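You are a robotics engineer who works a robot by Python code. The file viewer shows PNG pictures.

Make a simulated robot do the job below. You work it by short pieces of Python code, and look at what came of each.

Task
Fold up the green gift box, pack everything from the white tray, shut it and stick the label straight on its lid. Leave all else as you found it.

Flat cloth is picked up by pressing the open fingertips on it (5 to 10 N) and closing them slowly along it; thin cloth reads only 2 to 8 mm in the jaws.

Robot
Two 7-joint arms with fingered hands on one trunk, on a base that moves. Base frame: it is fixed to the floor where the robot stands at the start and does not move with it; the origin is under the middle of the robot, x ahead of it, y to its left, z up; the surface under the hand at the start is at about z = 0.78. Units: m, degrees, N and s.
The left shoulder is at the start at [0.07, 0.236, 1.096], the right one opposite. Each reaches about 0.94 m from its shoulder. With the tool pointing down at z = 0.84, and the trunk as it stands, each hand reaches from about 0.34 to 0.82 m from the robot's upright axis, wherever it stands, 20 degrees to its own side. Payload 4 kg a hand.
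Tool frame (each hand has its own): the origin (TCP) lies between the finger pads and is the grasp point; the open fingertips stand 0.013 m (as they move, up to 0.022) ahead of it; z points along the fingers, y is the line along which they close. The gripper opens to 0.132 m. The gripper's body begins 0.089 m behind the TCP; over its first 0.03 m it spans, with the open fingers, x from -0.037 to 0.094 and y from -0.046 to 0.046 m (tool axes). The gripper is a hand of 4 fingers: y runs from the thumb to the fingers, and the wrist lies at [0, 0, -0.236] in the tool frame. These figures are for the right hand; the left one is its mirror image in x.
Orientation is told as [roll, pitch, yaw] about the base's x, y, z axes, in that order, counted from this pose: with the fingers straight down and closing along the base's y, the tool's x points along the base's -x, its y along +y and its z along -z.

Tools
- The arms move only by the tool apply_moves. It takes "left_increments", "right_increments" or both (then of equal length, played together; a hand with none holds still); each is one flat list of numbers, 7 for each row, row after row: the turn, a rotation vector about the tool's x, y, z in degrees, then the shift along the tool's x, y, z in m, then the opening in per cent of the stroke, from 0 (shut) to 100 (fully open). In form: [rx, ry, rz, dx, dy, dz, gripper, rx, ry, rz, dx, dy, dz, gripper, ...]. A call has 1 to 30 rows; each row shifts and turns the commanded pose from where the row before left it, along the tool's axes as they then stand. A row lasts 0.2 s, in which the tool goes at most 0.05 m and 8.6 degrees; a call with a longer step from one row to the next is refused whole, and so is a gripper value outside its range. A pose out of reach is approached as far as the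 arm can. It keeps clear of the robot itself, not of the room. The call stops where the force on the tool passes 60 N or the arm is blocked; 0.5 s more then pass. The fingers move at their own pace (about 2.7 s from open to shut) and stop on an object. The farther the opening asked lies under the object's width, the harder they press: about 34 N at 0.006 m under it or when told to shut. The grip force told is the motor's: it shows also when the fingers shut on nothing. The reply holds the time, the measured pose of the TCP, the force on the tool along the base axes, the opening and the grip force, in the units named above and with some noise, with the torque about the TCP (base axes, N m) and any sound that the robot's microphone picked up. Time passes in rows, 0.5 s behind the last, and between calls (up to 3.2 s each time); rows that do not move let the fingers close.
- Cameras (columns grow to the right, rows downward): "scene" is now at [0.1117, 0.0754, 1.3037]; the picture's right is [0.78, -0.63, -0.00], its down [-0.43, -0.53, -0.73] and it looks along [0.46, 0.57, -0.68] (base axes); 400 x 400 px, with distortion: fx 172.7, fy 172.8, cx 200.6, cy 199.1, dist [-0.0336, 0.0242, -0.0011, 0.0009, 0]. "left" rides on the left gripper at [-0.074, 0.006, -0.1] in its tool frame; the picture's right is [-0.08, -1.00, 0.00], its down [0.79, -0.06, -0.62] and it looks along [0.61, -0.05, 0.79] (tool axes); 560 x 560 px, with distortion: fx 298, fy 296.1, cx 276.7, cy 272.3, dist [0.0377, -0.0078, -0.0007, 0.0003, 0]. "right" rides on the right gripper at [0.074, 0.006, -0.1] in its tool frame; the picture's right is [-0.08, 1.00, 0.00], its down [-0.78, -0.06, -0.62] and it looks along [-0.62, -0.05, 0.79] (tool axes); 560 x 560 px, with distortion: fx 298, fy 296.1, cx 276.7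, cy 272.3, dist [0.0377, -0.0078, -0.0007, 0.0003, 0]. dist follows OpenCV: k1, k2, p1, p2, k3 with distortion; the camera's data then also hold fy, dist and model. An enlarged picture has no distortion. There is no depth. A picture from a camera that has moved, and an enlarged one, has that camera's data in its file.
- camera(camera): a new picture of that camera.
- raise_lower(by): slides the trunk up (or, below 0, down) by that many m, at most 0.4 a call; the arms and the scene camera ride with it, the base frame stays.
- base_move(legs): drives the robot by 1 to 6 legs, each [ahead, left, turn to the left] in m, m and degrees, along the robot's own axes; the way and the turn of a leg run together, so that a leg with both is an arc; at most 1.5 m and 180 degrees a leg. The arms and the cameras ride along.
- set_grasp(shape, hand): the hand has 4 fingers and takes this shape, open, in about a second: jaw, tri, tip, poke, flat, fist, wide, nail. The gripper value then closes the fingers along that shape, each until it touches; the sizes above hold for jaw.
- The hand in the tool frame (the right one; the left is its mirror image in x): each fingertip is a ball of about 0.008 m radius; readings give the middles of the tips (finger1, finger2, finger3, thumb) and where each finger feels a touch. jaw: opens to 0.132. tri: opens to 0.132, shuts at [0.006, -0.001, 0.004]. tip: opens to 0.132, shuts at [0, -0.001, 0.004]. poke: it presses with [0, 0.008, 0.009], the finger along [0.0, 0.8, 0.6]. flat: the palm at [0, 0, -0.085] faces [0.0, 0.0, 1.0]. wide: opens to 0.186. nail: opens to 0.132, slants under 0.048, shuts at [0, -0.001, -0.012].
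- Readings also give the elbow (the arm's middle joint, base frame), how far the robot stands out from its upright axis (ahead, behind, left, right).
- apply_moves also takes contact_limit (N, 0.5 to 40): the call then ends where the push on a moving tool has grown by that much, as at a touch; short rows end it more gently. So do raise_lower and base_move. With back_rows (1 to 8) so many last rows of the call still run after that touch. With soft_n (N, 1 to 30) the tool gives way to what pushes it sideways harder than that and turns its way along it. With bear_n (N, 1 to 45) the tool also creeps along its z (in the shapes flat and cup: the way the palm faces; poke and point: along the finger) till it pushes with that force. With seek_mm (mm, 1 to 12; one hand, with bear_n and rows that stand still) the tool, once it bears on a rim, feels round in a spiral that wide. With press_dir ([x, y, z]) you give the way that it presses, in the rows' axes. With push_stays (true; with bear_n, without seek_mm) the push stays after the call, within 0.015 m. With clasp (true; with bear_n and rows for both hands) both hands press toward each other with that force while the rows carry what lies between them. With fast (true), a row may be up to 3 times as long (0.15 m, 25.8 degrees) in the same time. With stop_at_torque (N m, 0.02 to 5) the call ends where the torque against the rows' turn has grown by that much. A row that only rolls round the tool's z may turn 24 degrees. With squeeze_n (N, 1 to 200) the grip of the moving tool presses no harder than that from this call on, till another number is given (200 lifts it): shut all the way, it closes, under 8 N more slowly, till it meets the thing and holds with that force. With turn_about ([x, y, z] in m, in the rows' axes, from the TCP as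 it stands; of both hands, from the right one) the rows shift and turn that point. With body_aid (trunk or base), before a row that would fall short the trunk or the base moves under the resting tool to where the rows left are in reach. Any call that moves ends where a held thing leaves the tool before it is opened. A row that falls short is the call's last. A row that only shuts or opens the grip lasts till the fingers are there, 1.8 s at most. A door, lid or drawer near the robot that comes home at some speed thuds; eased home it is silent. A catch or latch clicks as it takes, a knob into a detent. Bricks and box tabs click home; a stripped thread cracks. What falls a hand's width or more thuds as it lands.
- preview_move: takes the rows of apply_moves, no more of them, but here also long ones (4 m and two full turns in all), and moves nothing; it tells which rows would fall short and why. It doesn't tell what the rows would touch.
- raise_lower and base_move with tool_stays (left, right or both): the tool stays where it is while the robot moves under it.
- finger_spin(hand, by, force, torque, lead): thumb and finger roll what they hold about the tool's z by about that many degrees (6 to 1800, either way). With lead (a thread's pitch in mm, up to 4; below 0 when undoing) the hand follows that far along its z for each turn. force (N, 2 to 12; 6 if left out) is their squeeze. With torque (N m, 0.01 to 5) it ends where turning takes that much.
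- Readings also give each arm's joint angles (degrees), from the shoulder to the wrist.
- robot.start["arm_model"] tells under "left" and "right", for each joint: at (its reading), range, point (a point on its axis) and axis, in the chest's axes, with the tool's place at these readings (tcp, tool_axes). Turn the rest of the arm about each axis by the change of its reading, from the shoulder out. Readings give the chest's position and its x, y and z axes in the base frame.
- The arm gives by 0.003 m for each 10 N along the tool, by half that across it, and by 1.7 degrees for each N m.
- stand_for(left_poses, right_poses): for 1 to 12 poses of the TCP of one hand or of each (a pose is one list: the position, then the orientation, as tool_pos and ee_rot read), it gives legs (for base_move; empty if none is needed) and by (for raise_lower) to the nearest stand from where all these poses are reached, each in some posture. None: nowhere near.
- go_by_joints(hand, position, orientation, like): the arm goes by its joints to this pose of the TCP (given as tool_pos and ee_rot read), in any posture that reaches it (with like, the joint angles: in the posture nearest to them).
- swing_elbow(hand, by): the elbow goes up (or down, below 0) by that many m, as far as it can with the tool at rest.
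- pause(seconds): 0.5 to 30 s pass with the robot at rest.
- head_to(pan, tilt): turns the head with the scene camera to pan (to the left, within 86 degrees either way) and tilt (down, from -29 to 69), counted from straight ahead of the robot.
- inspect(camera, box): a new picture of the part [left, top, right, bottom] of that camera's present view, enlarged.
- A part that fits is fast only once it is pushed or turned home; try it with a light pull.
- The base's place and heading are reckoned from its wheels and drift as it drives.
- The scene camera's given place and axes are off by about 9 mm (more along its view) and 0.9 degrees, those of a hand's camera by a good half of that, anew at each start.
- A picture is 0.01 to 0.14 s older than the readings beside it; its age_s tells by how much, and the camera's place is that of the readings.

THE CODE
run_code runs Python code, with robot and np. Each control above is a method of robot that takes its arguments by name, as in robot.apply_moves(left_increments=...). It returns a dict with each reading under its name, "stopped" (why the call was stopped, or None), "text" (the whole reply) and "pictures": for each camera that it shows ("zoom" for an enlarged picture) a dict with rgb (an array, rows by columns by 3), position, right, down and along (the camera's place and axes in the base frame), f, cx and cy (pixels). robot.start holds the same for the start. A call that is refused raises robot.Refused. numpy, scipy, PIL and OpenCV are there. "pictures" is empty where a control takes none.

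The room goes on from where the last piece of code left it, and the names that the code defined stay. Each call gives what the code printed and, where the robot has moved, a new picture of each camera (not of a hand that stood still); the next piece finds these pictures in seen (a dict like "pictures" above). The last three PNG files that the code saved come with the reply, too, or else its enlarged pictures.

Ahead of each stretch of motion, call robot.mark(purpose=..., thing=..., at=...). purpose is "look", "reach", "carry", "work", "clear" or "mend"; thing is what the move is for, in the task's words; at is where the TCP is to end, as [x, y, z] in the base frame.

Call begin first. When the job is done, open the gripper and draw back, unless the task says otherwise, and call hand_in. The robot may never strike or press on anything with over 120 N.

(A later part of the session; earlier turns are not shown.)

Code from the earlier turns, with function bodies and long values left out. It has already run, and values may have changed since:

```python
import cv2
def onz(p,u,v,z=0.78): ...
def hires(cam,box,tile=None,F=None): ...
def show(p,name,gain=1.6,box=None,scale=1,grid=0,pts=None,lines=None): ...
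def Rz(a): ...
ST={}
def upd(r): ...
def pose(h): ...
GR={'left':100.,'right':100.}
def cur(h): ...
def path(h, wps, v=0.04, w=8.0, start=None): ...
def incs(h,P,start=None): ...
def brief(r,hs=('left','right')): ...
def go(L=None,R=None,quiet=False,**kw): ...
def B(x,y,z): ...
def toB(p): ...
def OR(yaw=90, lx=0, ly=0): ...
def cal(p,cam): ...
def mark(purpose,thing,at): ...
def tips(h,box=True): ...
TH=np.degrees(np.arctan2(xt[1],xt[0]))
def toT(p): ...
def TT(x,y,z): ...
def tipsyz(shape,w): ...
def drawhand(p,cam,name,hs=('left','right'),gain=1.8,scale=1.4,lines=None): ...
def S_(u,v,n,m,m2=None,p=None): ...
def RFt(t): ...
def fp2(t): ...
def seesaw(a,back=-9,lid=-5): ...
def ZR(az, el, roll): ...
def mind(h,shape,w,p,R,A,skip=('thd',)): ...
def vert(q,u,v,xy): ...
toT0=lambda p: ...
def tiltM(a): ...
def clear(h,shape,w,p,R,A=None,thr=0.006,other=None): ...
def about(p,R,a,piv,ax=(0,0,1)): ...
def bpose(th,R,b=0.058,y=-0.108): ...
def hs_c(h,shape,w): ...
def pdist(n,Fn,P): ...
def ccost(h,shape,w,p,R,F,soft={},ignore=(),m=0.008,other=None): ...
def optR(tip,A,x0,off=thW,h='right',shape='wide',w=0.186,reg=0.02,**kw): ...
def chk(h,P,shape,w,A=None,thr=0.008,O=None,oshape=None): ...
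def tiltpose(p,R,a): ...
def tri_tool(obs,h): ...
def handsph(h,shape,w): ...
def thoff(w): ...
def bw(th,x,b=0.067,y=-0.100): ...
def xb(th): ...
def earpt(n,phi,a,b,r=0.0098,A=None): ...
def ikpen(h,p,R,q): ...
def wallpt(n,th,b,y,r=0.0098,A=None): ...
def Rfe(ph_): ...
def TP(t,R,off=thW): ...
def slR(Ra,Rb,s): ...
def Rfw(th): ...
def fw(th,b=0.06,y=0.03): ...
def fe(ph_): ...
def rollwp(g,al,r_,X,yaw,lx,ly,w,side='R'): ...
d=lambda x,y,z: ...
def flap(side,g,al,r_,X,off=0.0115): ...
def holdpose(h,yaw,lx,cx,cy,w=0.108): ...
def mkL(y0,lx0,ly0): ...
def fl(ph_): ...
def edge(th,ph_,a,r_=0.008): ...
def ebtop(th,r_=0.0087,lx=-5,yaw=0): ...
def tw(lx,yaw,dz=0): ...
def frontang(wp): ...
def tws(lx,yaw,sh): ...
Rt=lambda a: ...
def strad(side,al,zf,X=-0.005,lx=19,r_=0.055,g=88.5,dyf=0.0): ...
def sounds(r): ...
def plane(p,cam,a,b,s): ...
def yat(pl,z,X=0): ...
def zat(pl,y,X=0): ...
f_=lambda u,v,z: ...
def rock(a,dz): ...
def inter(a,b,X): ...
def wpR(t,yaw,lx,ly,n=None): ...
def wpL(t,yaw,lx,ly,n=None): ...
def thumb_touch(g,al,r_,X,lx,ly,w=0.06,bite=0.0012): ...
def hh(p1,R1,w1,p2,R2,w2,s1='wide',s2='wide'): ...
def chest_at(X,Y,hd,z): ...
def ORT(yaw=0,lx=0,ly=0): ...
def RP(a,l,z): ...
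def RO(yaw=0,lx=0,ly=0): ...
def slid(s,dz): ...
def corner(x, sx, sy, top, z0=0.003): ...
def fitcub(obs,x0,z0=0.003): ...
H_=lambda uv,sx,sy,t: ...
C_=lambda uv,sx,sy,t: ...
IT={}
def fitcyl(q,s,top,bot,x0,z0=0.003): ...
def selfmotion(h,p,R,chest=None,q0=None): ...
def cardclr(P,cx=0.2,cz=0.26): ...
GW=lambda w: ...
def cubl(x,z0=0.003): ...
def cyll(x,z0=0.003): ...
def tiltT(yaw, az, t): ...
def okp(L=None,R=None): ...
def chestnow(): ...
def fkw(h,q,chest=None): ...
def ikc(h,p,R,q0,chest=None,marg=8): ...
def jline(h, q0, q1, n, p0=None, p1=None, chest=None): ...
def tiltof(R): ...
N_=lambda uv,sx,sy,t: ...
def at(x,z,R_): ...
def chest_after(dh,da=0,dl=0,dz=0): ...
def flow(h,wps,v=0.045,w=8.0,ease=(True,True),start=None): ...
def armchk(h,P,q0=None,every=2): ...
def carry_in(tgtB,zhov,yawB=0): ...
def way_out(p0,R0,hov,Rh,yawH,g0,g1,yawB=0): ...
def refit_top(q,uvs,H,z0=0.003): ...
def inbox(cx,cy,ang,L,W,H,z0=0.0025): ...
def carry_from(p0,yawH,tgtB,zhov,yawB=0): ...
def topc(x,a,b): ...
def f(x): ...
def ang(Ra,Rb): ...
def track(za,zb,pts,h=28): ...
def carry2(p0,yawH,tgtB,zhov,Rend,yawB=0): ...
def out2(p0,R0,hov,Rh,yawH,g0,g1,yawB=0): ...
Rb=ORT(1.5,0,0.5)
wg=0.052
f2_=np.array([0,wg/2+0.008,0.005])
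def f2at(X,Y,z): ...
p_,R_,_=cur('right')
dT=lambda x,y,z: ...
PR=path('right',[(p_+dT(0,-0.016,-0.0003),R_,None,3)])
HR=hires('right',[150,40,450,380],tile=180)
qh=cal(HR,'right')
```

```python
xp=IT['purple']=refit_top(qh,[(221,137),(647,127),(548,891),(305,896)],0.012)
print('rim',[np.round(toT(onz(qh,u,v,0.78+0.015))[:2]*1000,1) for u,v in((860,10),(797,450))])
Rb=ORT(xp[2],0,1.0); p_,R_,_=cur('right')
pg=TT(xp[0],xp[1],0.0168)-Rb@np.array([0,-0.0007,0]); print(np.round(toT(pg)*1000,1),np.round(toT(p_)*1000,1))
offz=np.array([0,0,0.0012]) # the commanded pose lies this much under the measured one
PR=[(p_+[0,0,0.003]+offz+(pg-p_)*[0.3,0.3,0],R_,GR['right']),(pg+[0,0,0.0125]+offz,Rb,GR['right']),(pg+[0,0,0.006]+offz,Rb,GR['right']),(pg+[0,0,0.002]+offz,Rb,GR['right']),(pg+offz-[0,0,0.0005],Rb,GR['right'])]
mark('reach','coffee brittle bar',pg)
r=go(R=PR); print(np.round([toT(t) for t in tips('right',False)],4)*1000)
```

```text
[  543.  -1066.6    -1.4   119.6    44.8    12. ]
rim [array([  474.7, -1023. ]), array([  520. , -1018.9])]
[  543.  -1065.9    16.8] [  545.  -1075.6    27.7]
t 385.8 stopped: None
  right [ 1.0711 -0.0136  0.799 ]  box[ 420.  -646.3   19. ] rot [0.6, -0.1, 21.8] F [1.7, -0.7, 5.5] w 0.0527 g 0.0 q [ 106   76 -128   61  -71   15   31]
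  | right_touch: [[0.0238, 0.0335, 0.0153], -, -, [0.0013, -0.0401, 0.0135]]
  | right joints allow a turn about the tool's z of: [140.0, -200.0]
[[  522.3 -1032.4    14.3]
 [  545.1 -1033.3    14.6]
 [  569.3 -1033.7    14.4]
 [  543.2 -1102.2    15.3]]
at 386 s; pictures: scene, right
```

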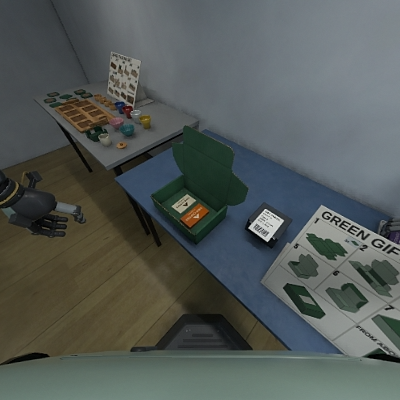

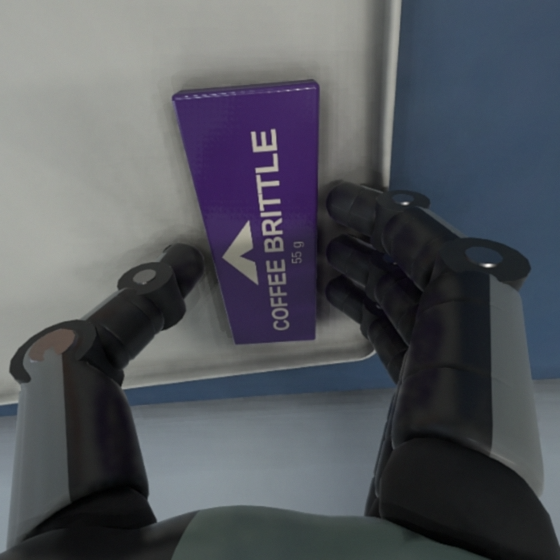

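```python
p_,R_,_=cur('right')
r=go(R=[(p_,R_,GW(0.028))],squeeze_n=4,quiet=True); print(ST['right_touch'],ST['right_width'])
p_,R_,_=cur('right'); mark('carry','coffee brittle bar',B(0.003,-0.037,0.03))
r=go(R=[(p_+[0,0,0.005],R_,GW(0.028)),(p_+[0,0,0.014],R_,GW(0.028))])
print(ST['right_fingertips'])
zr=robot.inspect(camera='right',box=[130,70,410,350])['pictures']['zoom']; show(cal(zr,'right'),'a.png',1.3,scale=1.5,grid=100)
```

```text
[[0.0232, 0.0233, 0.0091], [0.0002, 0.0206, 0.0066], [-0.0223, 0.0206, 0.0059], [0.0012, -0.0312, 0.0101]] 0.0394
t 387.3 stopped: None
  right [ 1.0692 -0.0139  0.8086]  box[ 418.1 -645.8   28.6] rot [0.8, -0.2, 21.9] F [-0.3, -0.8, -0.6] w 0.0419 g 4.2 q [ 108   77 -128   61  -74   14   30]
  | right_touch: [[0.0237, 0.02, 0.0062], [-0.0005, 0.0204, 0.0052], [-0.0224, 0.0206, 0.0055], [0.0, -0.0246, 0.0048]]
  | right joints allow a turn about the tool's z of: [140.0, -200.0]
[[0.0225, 0.027, 0.0057], [-0.0008, 0.0272, 0.0048], [-0.0235, 0.027, 0.0057], [-0.0003, -0.0321, 0.0028]]
at 387 s; pictures: scene, right, a.png
```

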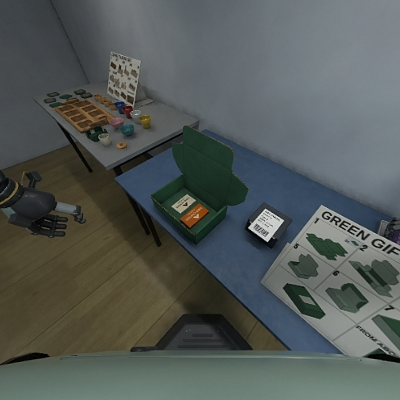

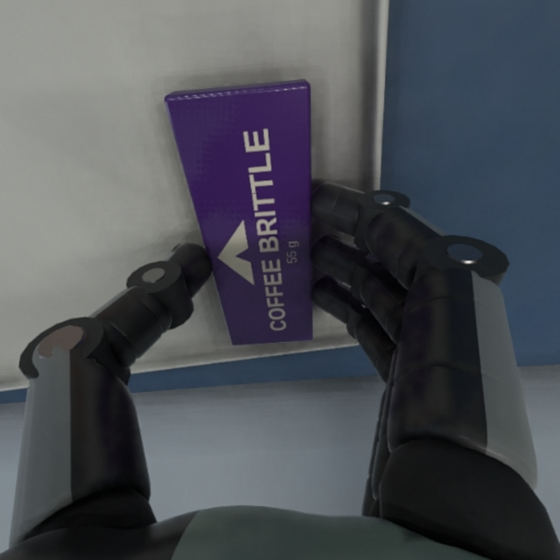

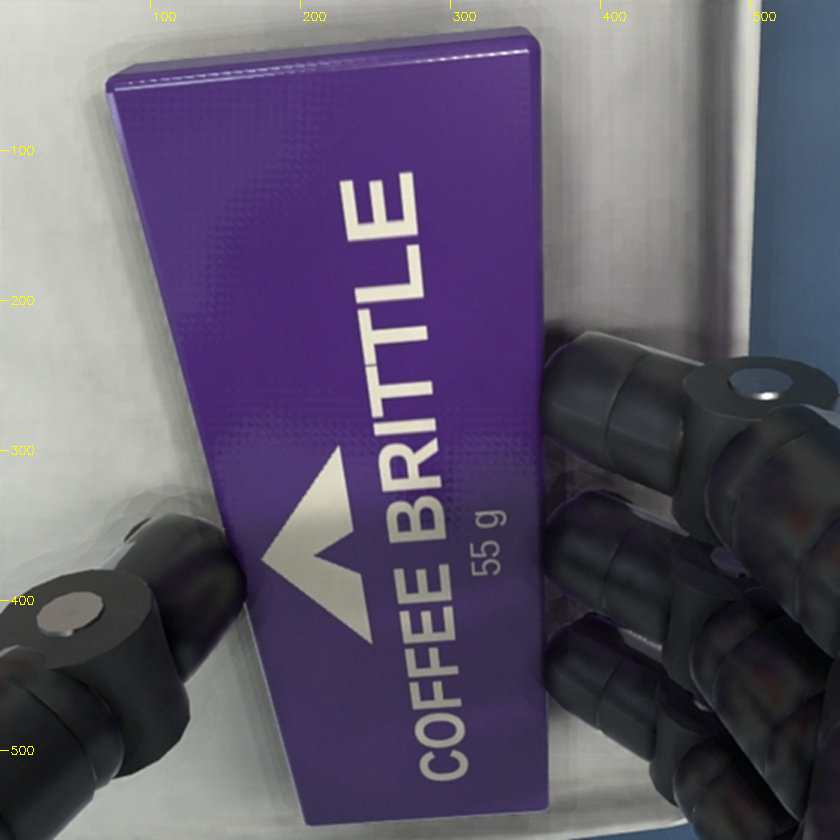

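```python
z0_=robot.inspect(camera='right',box=[170,130,350,310])['pictures']['zoom']
r=upd(robot.pause(seconds=1.0)); print(ST['right_touch'],ST['right_fingertips'],ST['right_width'],ST['right_grasp_force'],ST['time_s'])
z1_=robot.inspect(camera='right',box=[170,130,350,310])['pictures']['zoom']
g=cv2.cvtColor(z0_['rgb'],cv2.COLOR_RGB2GRAY); m=np.zeros_like(g); m[20:540,130:400]=255
pts=cv2.goodFeaturesToTrack(g,14,0.2,40,mask=m).reshape(-1,2)
print(np.c_[pts,track(z0_,z1_,pts)], z0_['f'])
```

```text
[[0.0234, 0.0197, 0.006], [-0.0009, 0.0204, 0.0052], [-0.0228, 0.0215, 0.005], [0.0008, -0.0252, 0.0047]] [[0.0225, 0.027, 0.0057], [-0.0008, 0.0272, 0.0048], [-0.0235, 0.027, 0.0057], [-0.0003, -0.0321, 0.0028]] 0.0419 4.2 388.3
[[327.   271.    -0.11  -0.02]
 [264.   174.    -0.01  -0.23]
 [227.   279.    -0.08   0.36]
 [272.   230.    -0.01  -0.18]
 [317.   167.    -0.2   -0.05]
 [298.    72.    -0.06  -0.13]
 [322.   223.    -0.19  -0.04]
 [246.   129.     0.06  -0.01]
 [313.   123.    -0.16  -0.22]
 [262.    47.    -0.     0.21]
 [273.   324.     0.09  -0.08]
 [311.   309.    -0.03  -0.08]
 [291.   450.     0.01  -0.07]
 [202.   391.    -0.44  -0.01]] 928.1
at 388 s; pictures: scene, 1100_zoom.png, 1102_zoom.png
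```

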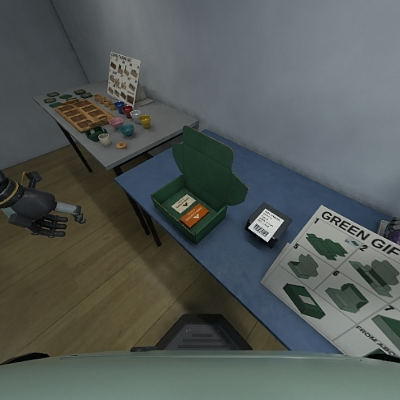

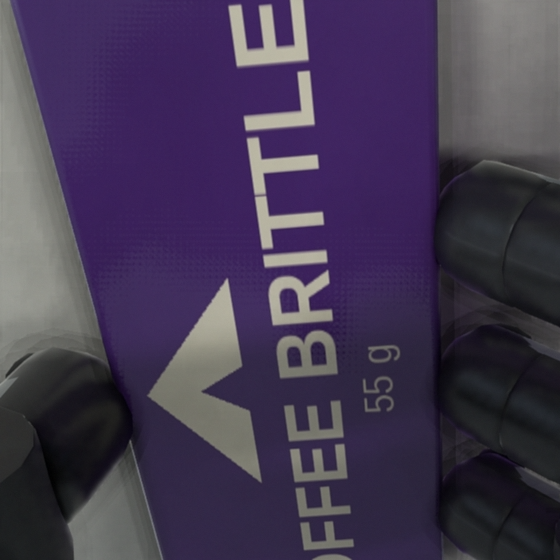

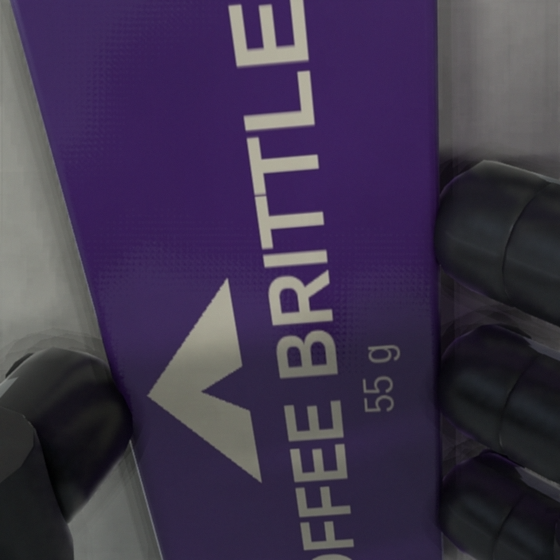

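```python
p_,R_,_=cur('right'); print(np.round(toT(p_)*1000,1))
Rs=ORT(0,5.9,0.5); G28=GW(0.028); Y_=toT(p_)[1]-0.001
PR=[(TT(0.548,Y_,0.034),slR(R_,Rs,0.45),G28),(TT(0.565,Y_,0.033),slR(R_,Rs,0.9),G28),(TT(0.5755,Y_,0.029),Rs,G28),(TT(0.576,Y_,0.0255),Rs,G28)]
if okp(R=PR):
    mark('carry','coffee brittle bar',PR[-1][0])
    r=go(R=PR); print(np.round(toT(pose('right')[0])*1000,1))
    HR=hires('right',[150,60,450,400],tile=180); qh=cal(HR,'right'); show(qh,'a.png',1.2,scale=1.0,grid=100)
```

```text
[  543.  -1066.2    28.3]
every row is in reach
right fingertips at the last pose, as now bent (base frame): [[1.069, 0.014, 0.799], [1.09, 0.023, 0.802], [1.111, 0.032, 0.804], [1.113, -0.032, 0.803]]
t 389.5 stopped: None
  right [ 1.1012 -0.0034  0.8056]  box[ 451.7 -648.8   25.6] rot [0.6, -5.8, 23.0] F [-0.6, 0.1, -0.8] w 0.0419 g 4.0 q [ 106   76 -127   59  -68   12   29]
  | right_touch: [[0.0228, 0.0208, 0.0066], [0.0001, 0.0195, 0.0053], [-0.0234, 0.0209, 0.0053], [-0.0001, -0.0252, 0.0044]]
  | right joints allow a turn about the tool's z of: [150.0, -200.0]
[  576.3 -1069.2    25.6]
at 390 s; pictures: scene, right, a.png
```

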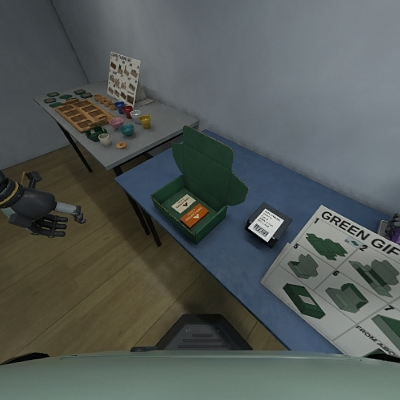

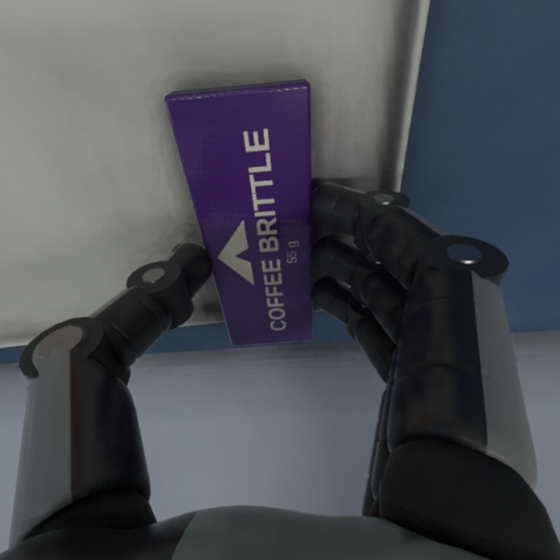

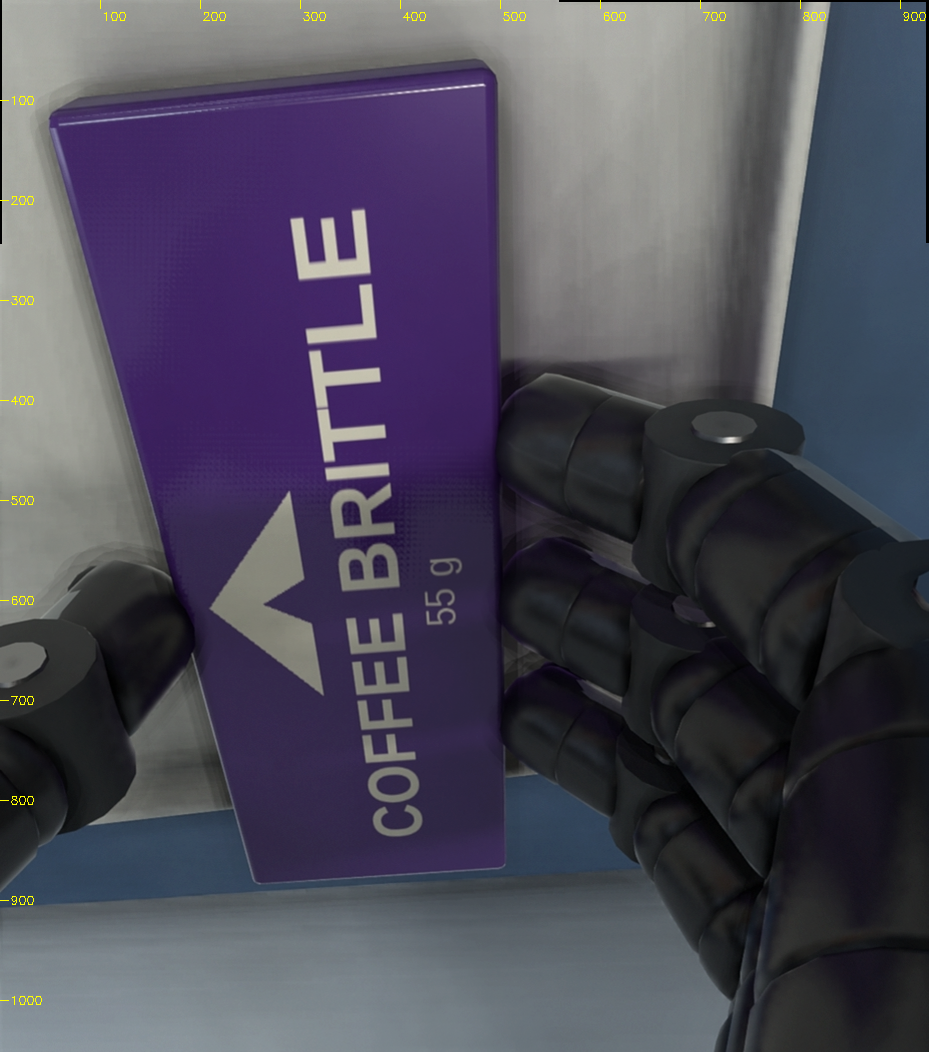

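```python
fe=toT(onz(qh,380,876,0.78+0.0275)); rm=(toT(onz(qh,200,811,0.795))+toT(onz(qh,525,776,0.795)))/2; print(np.round(fe*1000,1),np.round(rm*1000,1))
if fe[0]-rm[0]>0.003:
    p_,R_,_=cur('right'); G51=GW(0.052); sh=R_@np.array([0,-0.0012,0])
    mark('reach','coffee brittle bar',p_+[0,0,-0.0045])
    r=go(R=[(p_+[0,0,-0.0008],R_,G28),(p_+[0,0,-0.0008],R_,G51),(p_+sh+[0,0,-0.0048],R_,G51),(p_+sh+[0,0,-0.0048],R_,G51),(p_+sh+[0,0,-0.0048],R_,G28)],squeeze_n=6)
    print(ST['right_fingertips'],np.round(toT(pose('right')[0])*1000,1))
```

```text
[  635.9 -1071.8    27.5] [  627.8 -1074.7    15. ]
t 392.3 stopped: None
  right [ 1.1011 -0.0049  0.802 ]  box[ 451.  -650.2   22. ] rot [0.6, -5.8, 23.0] F [-1.0, -0.1, 0.9] w 0.0401 g 6.1 q [ 106   76 -127   59  -67   12   29]
  | left_mean force: [-0.15, 0.03, -0.05]
  | right_mean force: [0.05, -0.07, 0.11]
  | right_touch: [[0.0231, 0.021, 0.0061], [0.0004, 0.0215, 0.0054], [-0.0224, 0.0206, 0.0052], [-0.0001, -0.0236, 0.0043]]
  | right joints allow a turn about the tool's z of: [150.0, -200.0]
[[0.0225, 0.027, 0.0057], [-0.0004, 0.0275, 0.0064], [-0.0234, 0.0273, 0.0049], [-0.0007, -0.0314, 0.004]] [  575.6 -1070.6    22. ]
at 392 s; pictures: scene, right
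```

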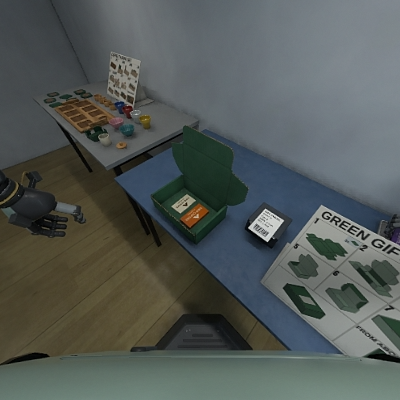

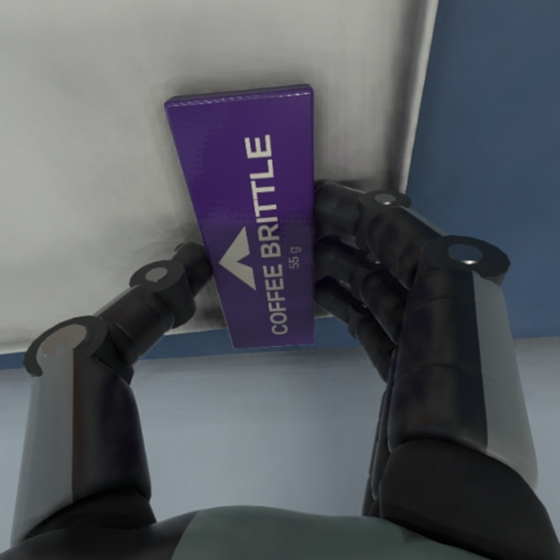

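```python
p_,R_,_=cur('right'); m=toT(p_)
W=[(TT(m[0]-0.004,m[1]+0.004,0.04),R_,None)]+carry2(p_,0,(0.009,-0.036),0.037,OR(0))
W[1]=(TT(m[0]-0.025,m[1]+0.04,0.07),tiltT(0,45,9),None)
W[-3]=(B(0.004,-0.045,0.125),OR(0),None)
PR=flow('right',W,v=0.043); print(len(PR)); chk('right',PR,'wide',0.044,thr=0.012)
if okp(R=PR[:30]):
    mark('carry','coffee brittle bar',B(0.009,-0.036,0.03))
    r=go(R=PR)
    if not r['stopped']:
        p_,R_,_=cur('right'); r=go(R=path('right',[(p_+[0,0,0.0275-toB(p_)[2]],R_,None,2)]),contact_limit=2)
    HS=hires('scene',[145,160,245,250],tile=60); drawhand(HS,'scene','a.png',scale=1.0,hs=(),lines=None)
```

```text
27
every row is in reach
right fingertips at the last pose, as now bent (base frame): [[0.421, 0.403, 0.809], [0.442, 0.412, 0.809], [0.463, 0.422, 0.81], [0.465, 0.359, 0.811]]
t 398.8 stopped: None
  right [0.4509 0.3876 0.8142]  box[  8.8 -32.7  34.2] rot [-0.3, -0.2, 23.1] F [0.1, -0.5, -0.1] w 0.0405 g 6.3 q [ 106   -2 -125   79  -58   22  127]
  | right_touch: [[0.0234, 0.0215, 0.0058], [-0.0006, 0.0219, 0.0054], [-0.0233, 0.0219, 0.0048], [-0.0004, -0.0226, 0.0039]]
  | right joints allow a turn about the tool's z of: [60.0, -310.0]
t 399.8 stopped: stopped in row 2 (right hand): the force on the tool changed by as much as was asked; the commanded pose now lies on the row's line, as far along as the tool got
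  right [0.4514 0.3882 0.8121]  box[  9.5 -32.4  32.1] rot [-0.3, -0.1, 23.1] F [-0.3, 0.2, 0.5] w 0.0406 g 6.2 q [ 106   -2 -125   79  -58   22  126]
  | right_touch: [[0.0238, 0.0216, 0.0068], [0.0001, 0.0224, 0.0057], [-0.0227, 0.0219, 0.006], [0.0, -0.0243, 0.0044]]
  | right joints allow a turn about the tool's z of: [60.0, -310.0]
  | stopped in row 2 (right hand): the force on the tool changed by as much as was asked; the commanded pose now lies on the row's line, as far along as the tool got
at 400 s; pictures: scene, right, a.png
```

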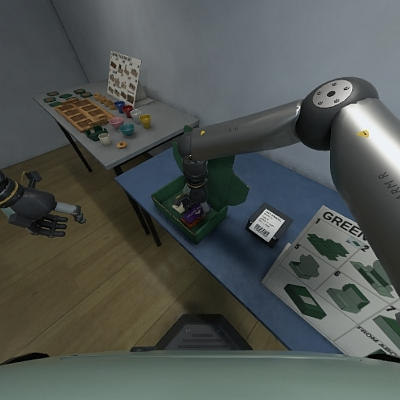

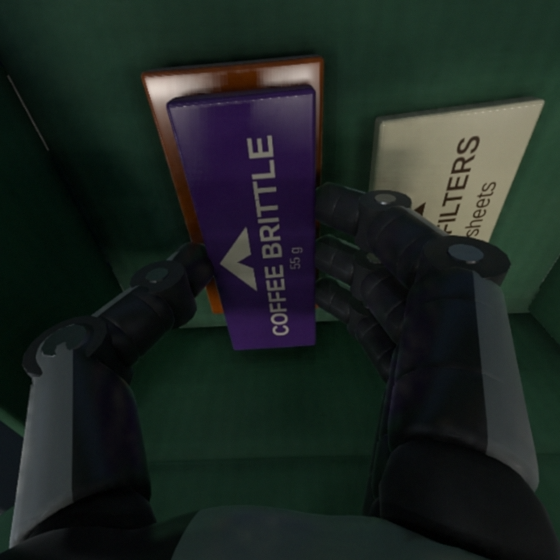

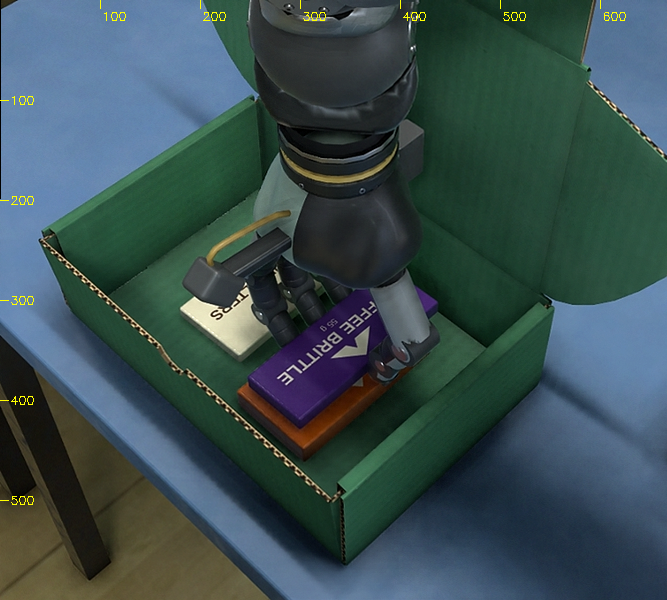

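```python
p_,R_,_=cur('right'); G54=GW(0.054)
st=(p_,R_,G54); Rt=ORT(78,0,0.5); hov=TT(0.446,-1.252,0.052)
W=out2(p_,R_,hov,Rt,78,G54,GW(0.076)); W[1]=(B(0.004,-0.045,0.135),tiltT(0,60,4),G54)
W[6]=(TT(0.465,-0.98,0.105),tiltT(55,65,10),GW(0.076)); W[7]=(TT(0.452,-1.19,0.066),tiltT(74,50,4),GW(0.076))
PR=flow('right',W,start=st,v=0.047); print(len(PR))
chk('right',PR,'wide',0.07,thr=0.010); armchk('right',PR[12:],q0=[137,48,-117,115,-74,28,106],every=3)
ok=okp(R=PR[:30])
```

```text
27
0 [ 0.367 -0.718  0.25 ] [ 138   54 -128  104  -75   25   68] 0.0 card 0.241 lid 0.377
3 [ 0.435 -0.815  0.177] [ 138   68 -137  101  -74   16   35] 0.0 card 0.210 lid 0.421
6 [ 0.462 -0.938  0.118] [ 142   86 -140   97  -82    6    3] 0.0 card 0.154 lid 0.491
9 [ 0.463 -1.074  0.086] [ 62 100 -67  91 -79   8 -26] 0.0 card 0.152 lid 0.576
12 [ 0.45  -1.211  0.061] [ 56 107 -75  81 -72  13 -54] 0.0 card 0.158 lid 0.660
14 [ 0.446 -1.252  0.052] [ 53 106 -76  75 -71  15 -62] 0.0 card 0.157 lid 0.677
right hand would fall short: row 20, 21, 22, 23, 24, 25, 26, 27 (row 20: joint 3, 5 at its end (1 is at the shoulder); short by 0.013 m and 1.0 degrees; another posture of the arm reaches the last pose; with body_aid the robot looks for a place from which the rows are in reach)
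right fingertips at the last pose, as now bent (base frame): [[1.033, -0.25, 0.823], [1.028, -0.228, 0.824], [1.023, -0.205, 0.825], [1.085, -0.217, 0.826]]
at 400 s; pictures: scene
```

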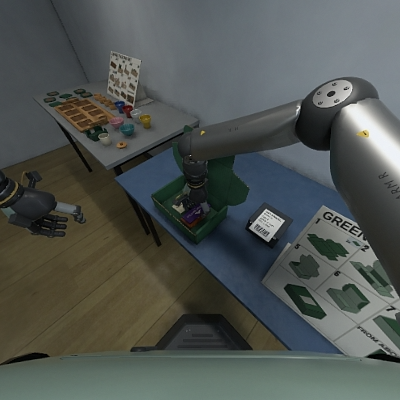

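```python
best=None
for nm_,ws in dict(A=[(TT(0.50,-0.95,0.10),tiltT(45,65,11)),(TT(0.525,-1.08,0.062),tiltT(62,55,7)),(TT(0.49,-1.20,0.052),tiltT(74,50,3))],
                   B=[(TT(0.47,-0.93,0.085),tiltT(45,75,14)),(TT(0.475,-1.06,0.05),tiltT(62,70,11)),(TT(0.46,-1.19,0.048),tiltT(74,60,5))],
                   C=[(TT(0.52,-0.95,0.10),tiltT(45,65,11)),(TT(0.555,-1.08,0.062),tiltT(62,55,6)),(TT(0.515,-1.21,0.05),tiltT(74,50,3))]).items():
    W2=W[:6]+[(a_,b_,GW(0.076)) for a_,b_ in ws]+[(TT(0.446,-1.252,0.047),Rt,GW(0.076))]
    P_=flow('right',W2,start=st,v=0.047); print(nm_,len(P_))
    if okp(R=P_[:30]) and best is None: best=P_
```

```text
A 28
every row is in reach
right fingertips at the last pose, as now bent (base frame): [[1.033, -0.251, 0.819], [1.029, -0.228, 0.82], [1.023, -0.206, 0.82], [1.086, -0.217, 0.822]]
B 28
every row is in reach
right fingertips at the last pose, as now bent (base frame): [[1.033, -0.251, 0.818], [1.028, -0.228, 0.82], [1.023, -0.206, 0.82], [1.085, -0.217, 0.821]]
C 29
every row is in reach
right fingertips at the last pose, as now bent (base frame): [[1.033, -0.251, 0.818], [1.028, -0.228, 0.82], [1.023, -0.206, 0.82], [1.085, -0.217, 0.821]]
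at 400 s; pictures: scene
```

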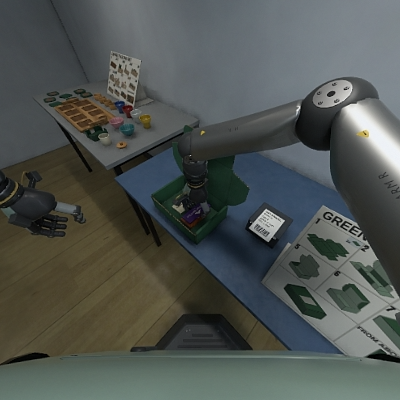

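```python
PR=best
mark('clear','coffee brittle bar',PR[2][0])
IR=[0,0,0,0,0,0,G54]+incs('right',PR[:3]); r=upd(robot.apply_moves(right_increments=IR)); GR['right']=G54; brief(r,['right'])
if not r['stopped']:
    mark('reach','tin of beans',TT(0.446,-1.252,0.018))
    r=go(R=PR[3:]); print(np.round(toT(ST['right_elbow']),3))
    HR=hires('right',[120,20,500,400],tile=200); qh=cal(HR,'right')
    show(qh,'b.png',1.2,scale=1.0,grid=100,lines=cyll(IT['tin']))
```

```text
t 402.5 stopped: None
  right [0.4526 0.3658 0.9294]  box[  1.7 -53.4 149.4] rot [4.1, -1.7, 23.1] F [-1.3, 0.0, 0.0] w 0.0538 g 0.0 q [ 118    6 -117   93  -63   23  132]
  | right joints allow a turn about the tool's z of: [50.0, -320.0]
t 408.7 stopped: None
  right [ 1.0532 -0.2204  0.823 ]  box[ 321.9 -829.2   43. ] rot [0.2, -0.8, 100.9] F [-0.4, 0.3, -0.8] w 0.0757 g 0.0 q [ 86 104 -95  70 -82   5 -68]
  | right joints allow a turn about the tool's z of: [240.0, -110.0]
[ 0.166 -1.263  0.397]
at 409 s; pictures: scene, right, b.png
```

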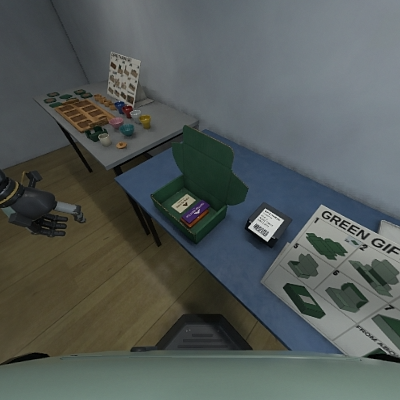

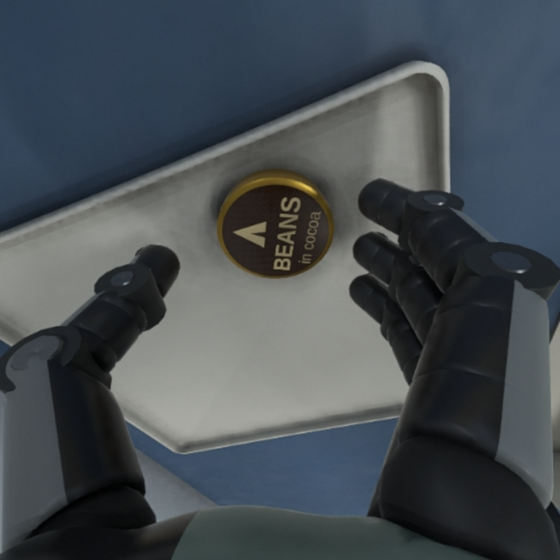

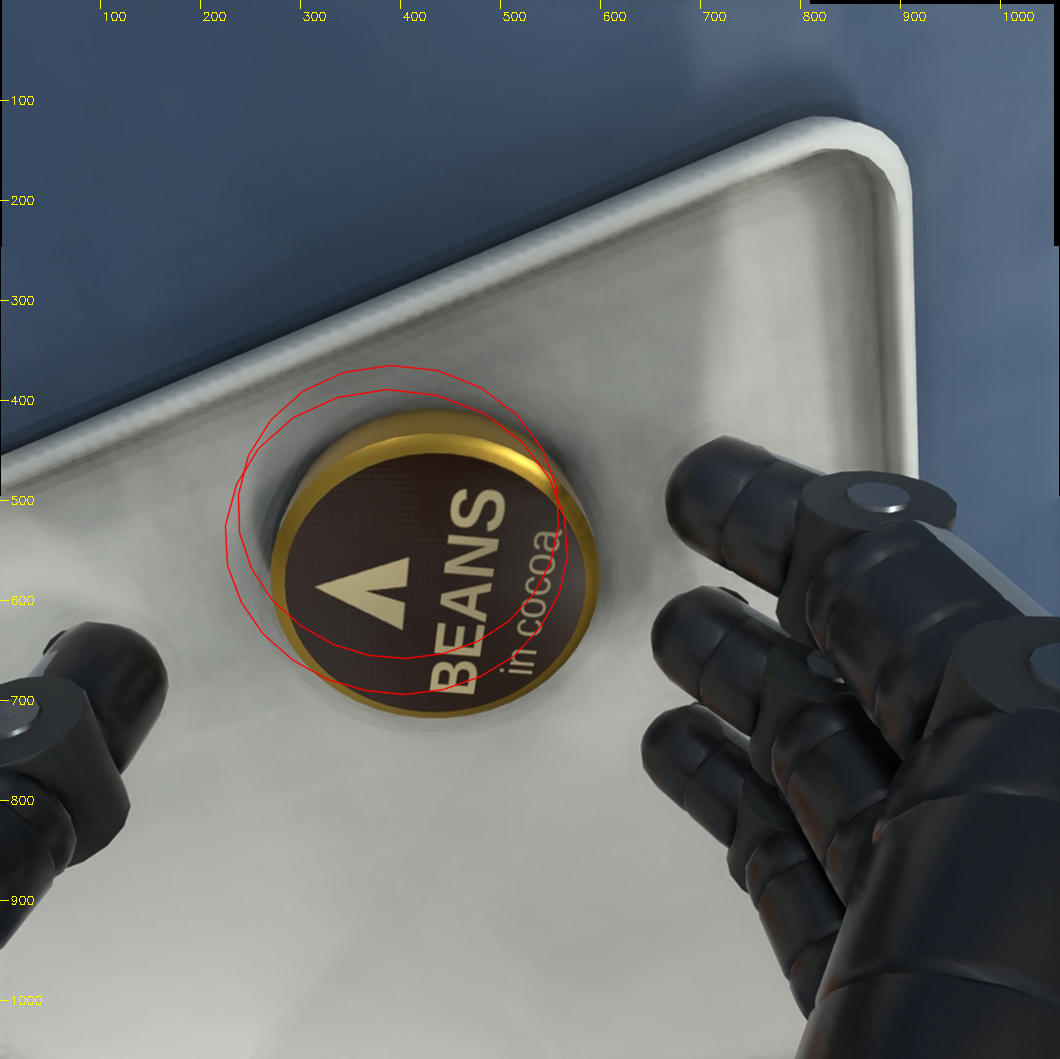

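```python
xt=fitcyl(qh,1.0,[(271,580),(598,575),(435,717),(430,434),(318,481),(552,484),(322,680),(553,672)],[(435,409),(352,428),(520,431)],[0.443,-1.246,0.028,0.014],z0=0.004)
Rt=ORT(78,0,0.7); pg=TT(xt[0],xt[1],0.0182)-Rt@np.array([0,-0.0005,0]); print(np.round(toT(pose('right')[0])*1000,1),np.round(toT(pg)*1000,1))
PR=[(pg+[0,0,0.019],Rt,GW(0.071)),(pg+[0,0,0.008],Rt,GW(0.071)),(pg+[0,0,0.003],Rt,GW(0.071)),(pg,Rt,GW(0.071))]
if okp(R=PR):
    r=go(R=PR); print(np.round(toT(pose('right')[0])*1000,1),np.round(toT(ST['right_elbow']),3))
    HR=hires('right',[150,130,420,380],tile=170); qh=cal(HR,'right'); show(qh,'b.png',1.2,scale=1.0,grid=100,lines=cyll(xt,0.004))
```

```text
[  443.3 -1246.8    28.4    12.4] [ 0.   0.3 -0.1  0.4 -0.3 -0.4  0.1 -0.1 -0.2  0.1  0.1]
[  447. -1250.    43.] [  442.8 -1246.7    18.2]
every row is in reach
right fingertips at the last pose, as now bent (base frame): [[1.008, -0.252, 0.794], [1.003, -0.23, 0.796], [0.999, -0.207, 0.796], [1.095, -0.212, 0.797]]
t 409.7 stopped: None
  right [ 1.0484 -0.2207  0.7993]  box[ 317.3 -827.6   19.3] rot [0.1, -0.5, 101.4] F [1.0, -0.5, -0.2] w 0.0716 g 0.1 q [ 76 104 -94  73 -74   9 -64]
  | right joints allow a turn about the tool's z of: [240.0, -110.0]
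[  442.5 -1248.4    19.3] [ 0.163 -1.262  0.409]
at 410 s; pictures: scene, right, b.png
```

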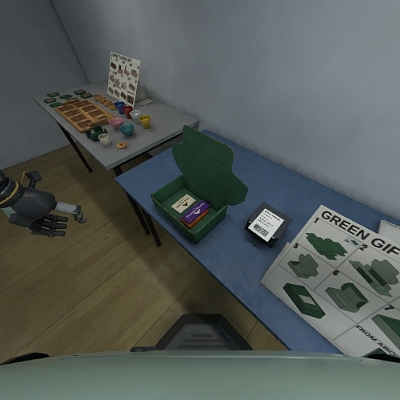

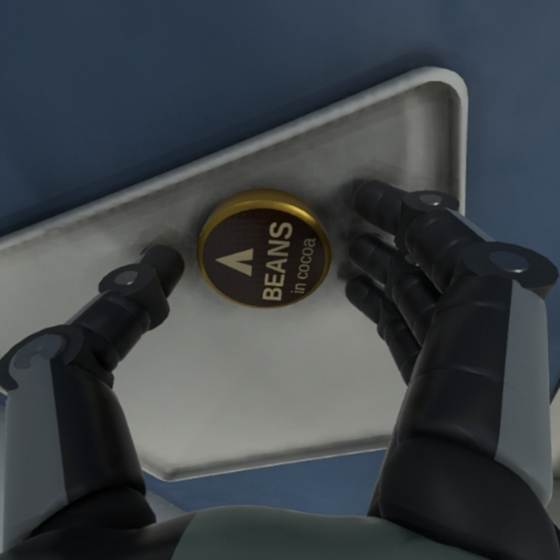

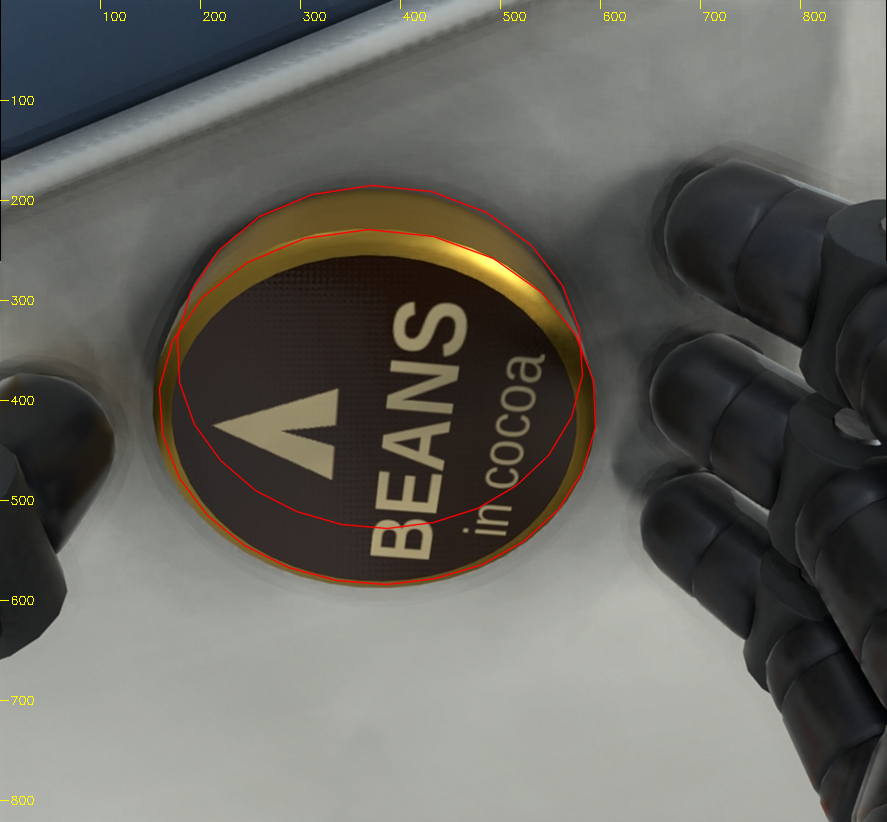

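```python
p_,R_,_=cur('right'); p1=p_+[0,0,-0.0014]; G42=GW(0.042)
r=go(R=[(p1,R_,GW(0.071)),(p1,R_,G42)],squeeze_n=6,quiet=True); print(ST['right_touch'],ST['right_width'],ST['right_force'])
p_,R_,_=cur('right'); mark('carry','tin of beans',B(0.006,0.043,0.026))
r=go(R=[(p_+[0,0,0.005],R_,G42),(p_+[0,0,0.015],R_,G42)])
print(ST['right_fingertips'])
zr=robot.inspect(camera='right',box=[150,150,390,390])['pictures']['zoom']; show(cal(zr,'right'),'a.png',1.3,scale=1.5,grid=100)
```

```text
[None, [-0.0006, 0.03, 0.0054], None, [-0.0002, -0.0261, 0.0055]] 0.0498 [0.3, -0.2, 0.9]
t 412.0 stopped: None
  right [ 1.0467 -0.2202  0.8135]  box[ 316.  -826.5   33.5] rot [0.0, -0.5, 101.5] F [-0.9, -0.2, -0.6] w 0.0488 g 6.0 q [ 71 105 -89  74 -75  10 -64]
  | right_touch: [-, [0.0006, 0.0298, 0.0066], -, [0.0, -0.0273, 0.0059]]
  | right joints allow a turn about the tool's z of: [240.0, -110.0]
[[0.0226, 0.0295, 0.0046], [-0.0001, 0.036, 0.0056], [-0.023, 0.0286, 0.0053], [-0.0002, -0.0337, 0.0027]]
at 412 s; pictures: scene, right, a.png
```

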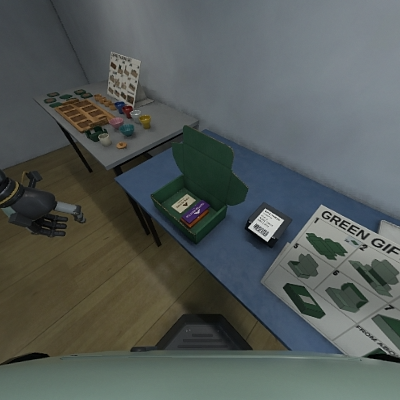

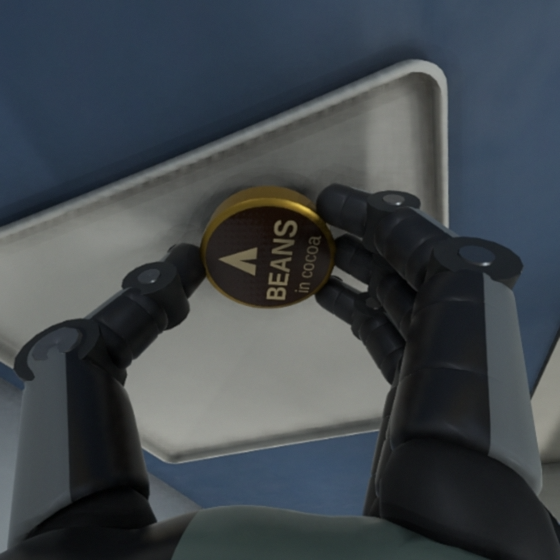

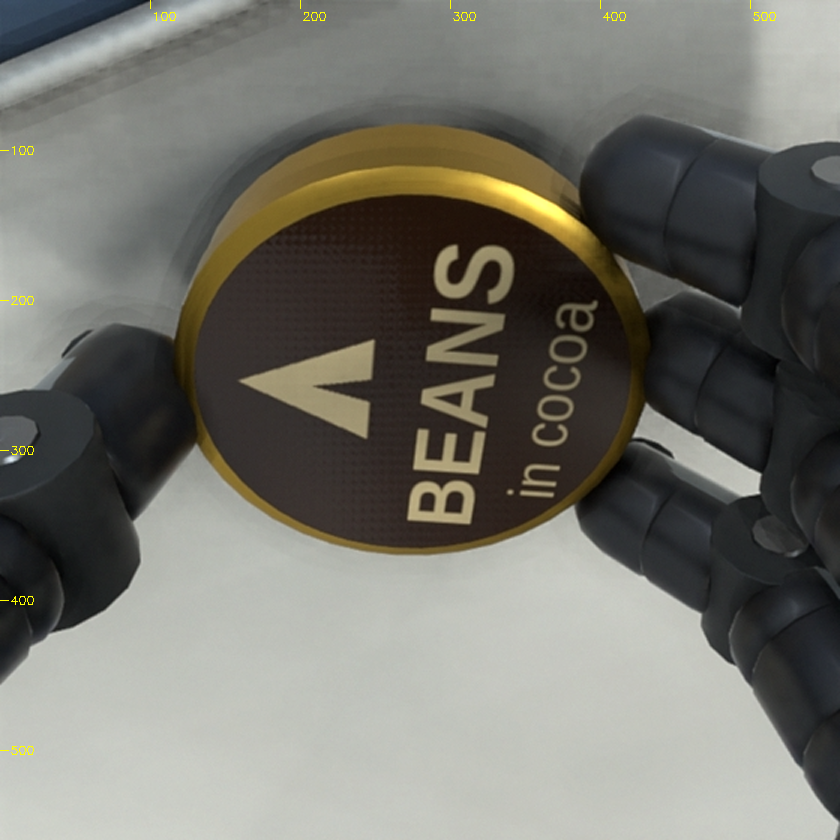

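```python
p_,R_,_=cur('right'); Rr=ORT(5.6,0,0.3); pr=TT(0.49,-1.0218,0)+Rr@np.array([0,0.008,0]); pr[2]=0.78+0.0335
W=[(TT(0.475,-1.17,0.04),ORT(55),None),(TT(0.495,-1.08,0.041),ORT(26),None),(pr+[0,0,0.003],Rr,None)]
PR=flow('right',W,v=0.035,w=8)+[(pr,Rr,G42)]; print(len(PR))
if okp(R=PR):
    mark('carry','tin of beans',pr)
    r=go(R=PR); print(np.round(toT(pose('right')[0])*1000,1),np.round(toT(ST['right_elbow']),3),ST['right_fingertips'])
    HR=hires('right',[150,60,420,380],tile=170); qh=cal(HR,'right'); show(qh,'b.png',1.2,scale=1.0,grid=100,lines=[[TT(0.40,-1.0306,0.015),TT(0.60,-1.011,0.015)]])
```

```text
12
every row is in reach
right fingertips at the last pose, as now bent (base frame): [[0.967, 0.028, 0.809], [0.984, 0.045, 0.809], [1.008, 0.049, 0.809], [1.018, -0.017, 0.811]]
t 414.8 stopped: None
  right [1.0013 0.0135 0.8128]  box[ 366.6 -593.8   32.8] rot [0.1, 0.1, 28.6] F [-1.3, -0.4, 0.2] w 0.0488 g 6.2 q [ 75  82 -82  78 -83   0  34]
  | right_touch: [-, [0.0004, 0.0296, 0.007], -, [-0.001, -0.0265, 0.0049]]
  | right joints allow a turn about the tool's z of: [130.0, -200.0]
[  491.1 -1014.5    32.8] [ 0.254 -1.172  0.379] [[0.0226, 0.0295, 0.0046], [-0.0001, 0.036, 0.0056], [-0.023, 0.0286, 0.0053], [-0.0002, -0.0337, 0.0027]]
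at 415 s; pictures: scene, right, b.png
```

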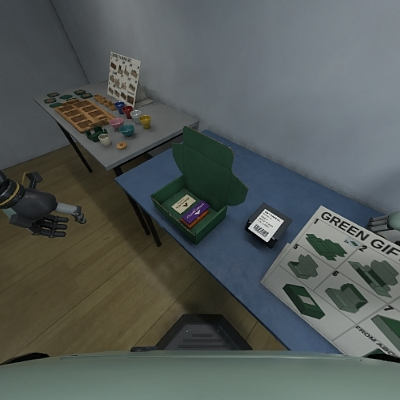

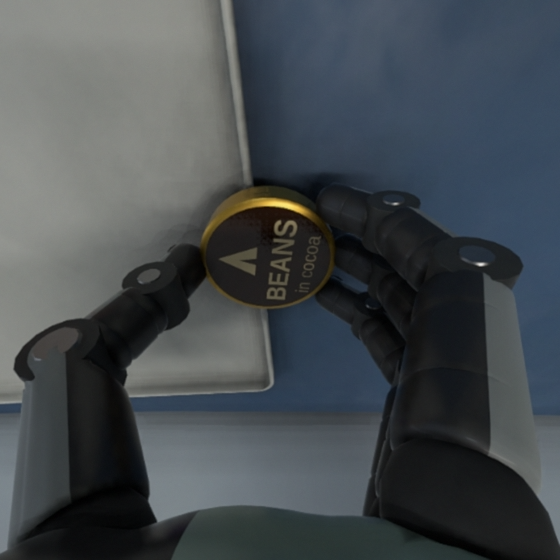

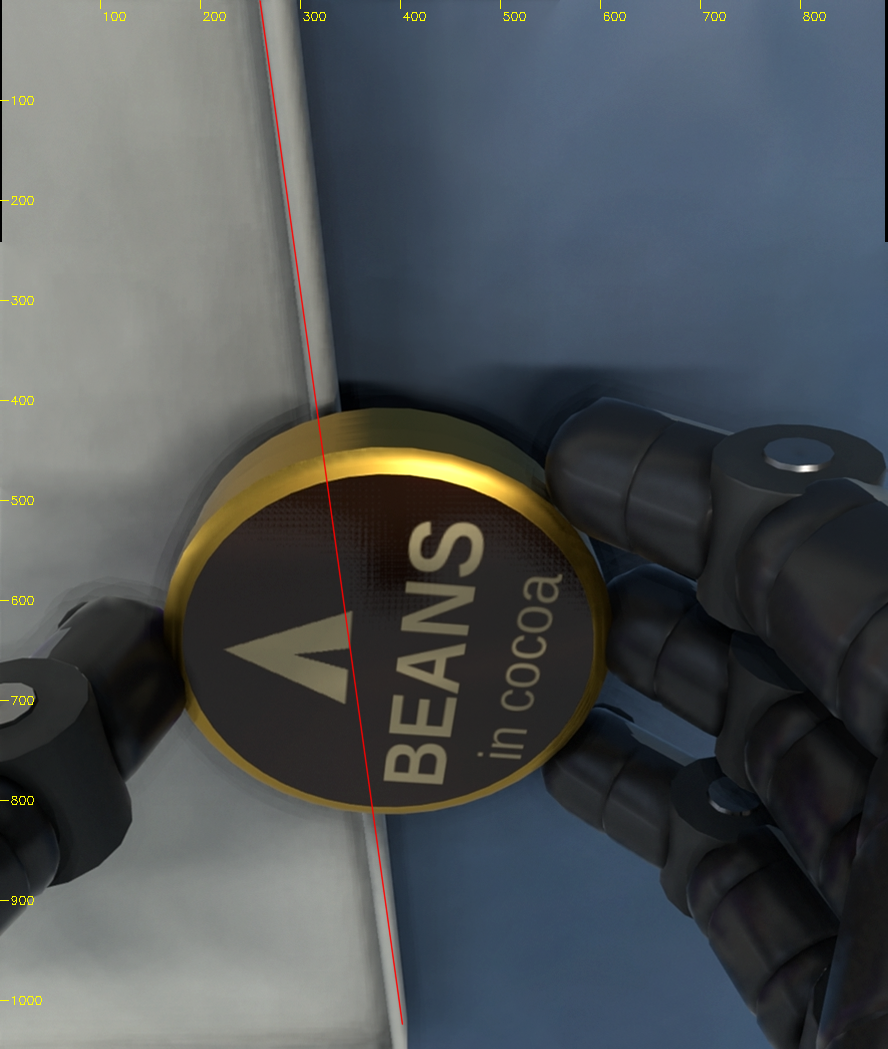

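```python
p_,R_,_=cur('right')
W=carry2(p_,5.6,(0.006,0.043),0.033,OR(0))
W[0]=(TT(0.485,-0.965,0.06),tiltT(5,70,9),None); W[1]=(TT(0.465,-0.885,0.118),tiltT(4,70,13),None)
PR=flow('right',W,v=0.041); print(len(PR)); chk('right',PR,'wide',0.056,thr=0.010)
if okp(R=PR[:30]):
    mark('carry','tin of beans',B(0.006,0.043,0.027))
    r=go(R=PR)
    if not r['stopped']:
        p_,R_,_=cur('right'); r=go(R=path('right',[(p_+[0,0,0.024-toB(p_)[2]],R_,None,2)]),contact_limit=2)
    HS=hires('scene',[145,160,245,250],tile=60); drawhand(HS,'scene','a.png',scale=1.0,hs=(),lines=None)
```

```text
27
every row is in reach
right fingertips at the last pose, as now bent (base frame): [[0.387, 0.475, 0.809], [0.405, 0.49, 0.809], [0.429, 0.492, 0.809], [0.433, 0.425, 0.811]]
t 421.3 stopped: None
  right [0.4181 0.4562 0.8155]  box[ 5.8 43.3 35.5] rot [0.0, 0.0, 23.1] F [-0.1, -0.7, 0.5] w 0.0477 g 5.7 q [ 100  -16 -126   51  -63   31  116]
  | right_touch: [-, [-0.0002, 0.0297, 0.0067], -, [0.0, -0.0274, 0.0053]]
  | right joints allow a turn about the tool's z of: [70.0, -310.0]
t 422.6 stopped: stopped in row 2 (right hand): the force on the tool changed by as much as was asked; the commanded pose now lies on the row's line, as far along as the tool got
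  right [0.4181 0.4577 0.8077]  box[ 6.3 44.6 27.7] rot [0.0, 0.0, 23.1] F [0.7, -0.2, -0.2] w 0.048 g 5.7 q [  99  -16 -127   50  -63   31  115]
  | right_touch: [-, [-0.0002, 0.0283, 0.007], -, [0.0007, -0.0276, 0.0047]]
  | right joints allow a turn about the tool's z of: [80.0, -310.0]
  | stopped in row 2 (right hand): the force on the tool changed by as much as was asked; the commanded pose now lies on the row's line, as far along as the tool got
at 423 s; pictures: scene, right, a.png
```

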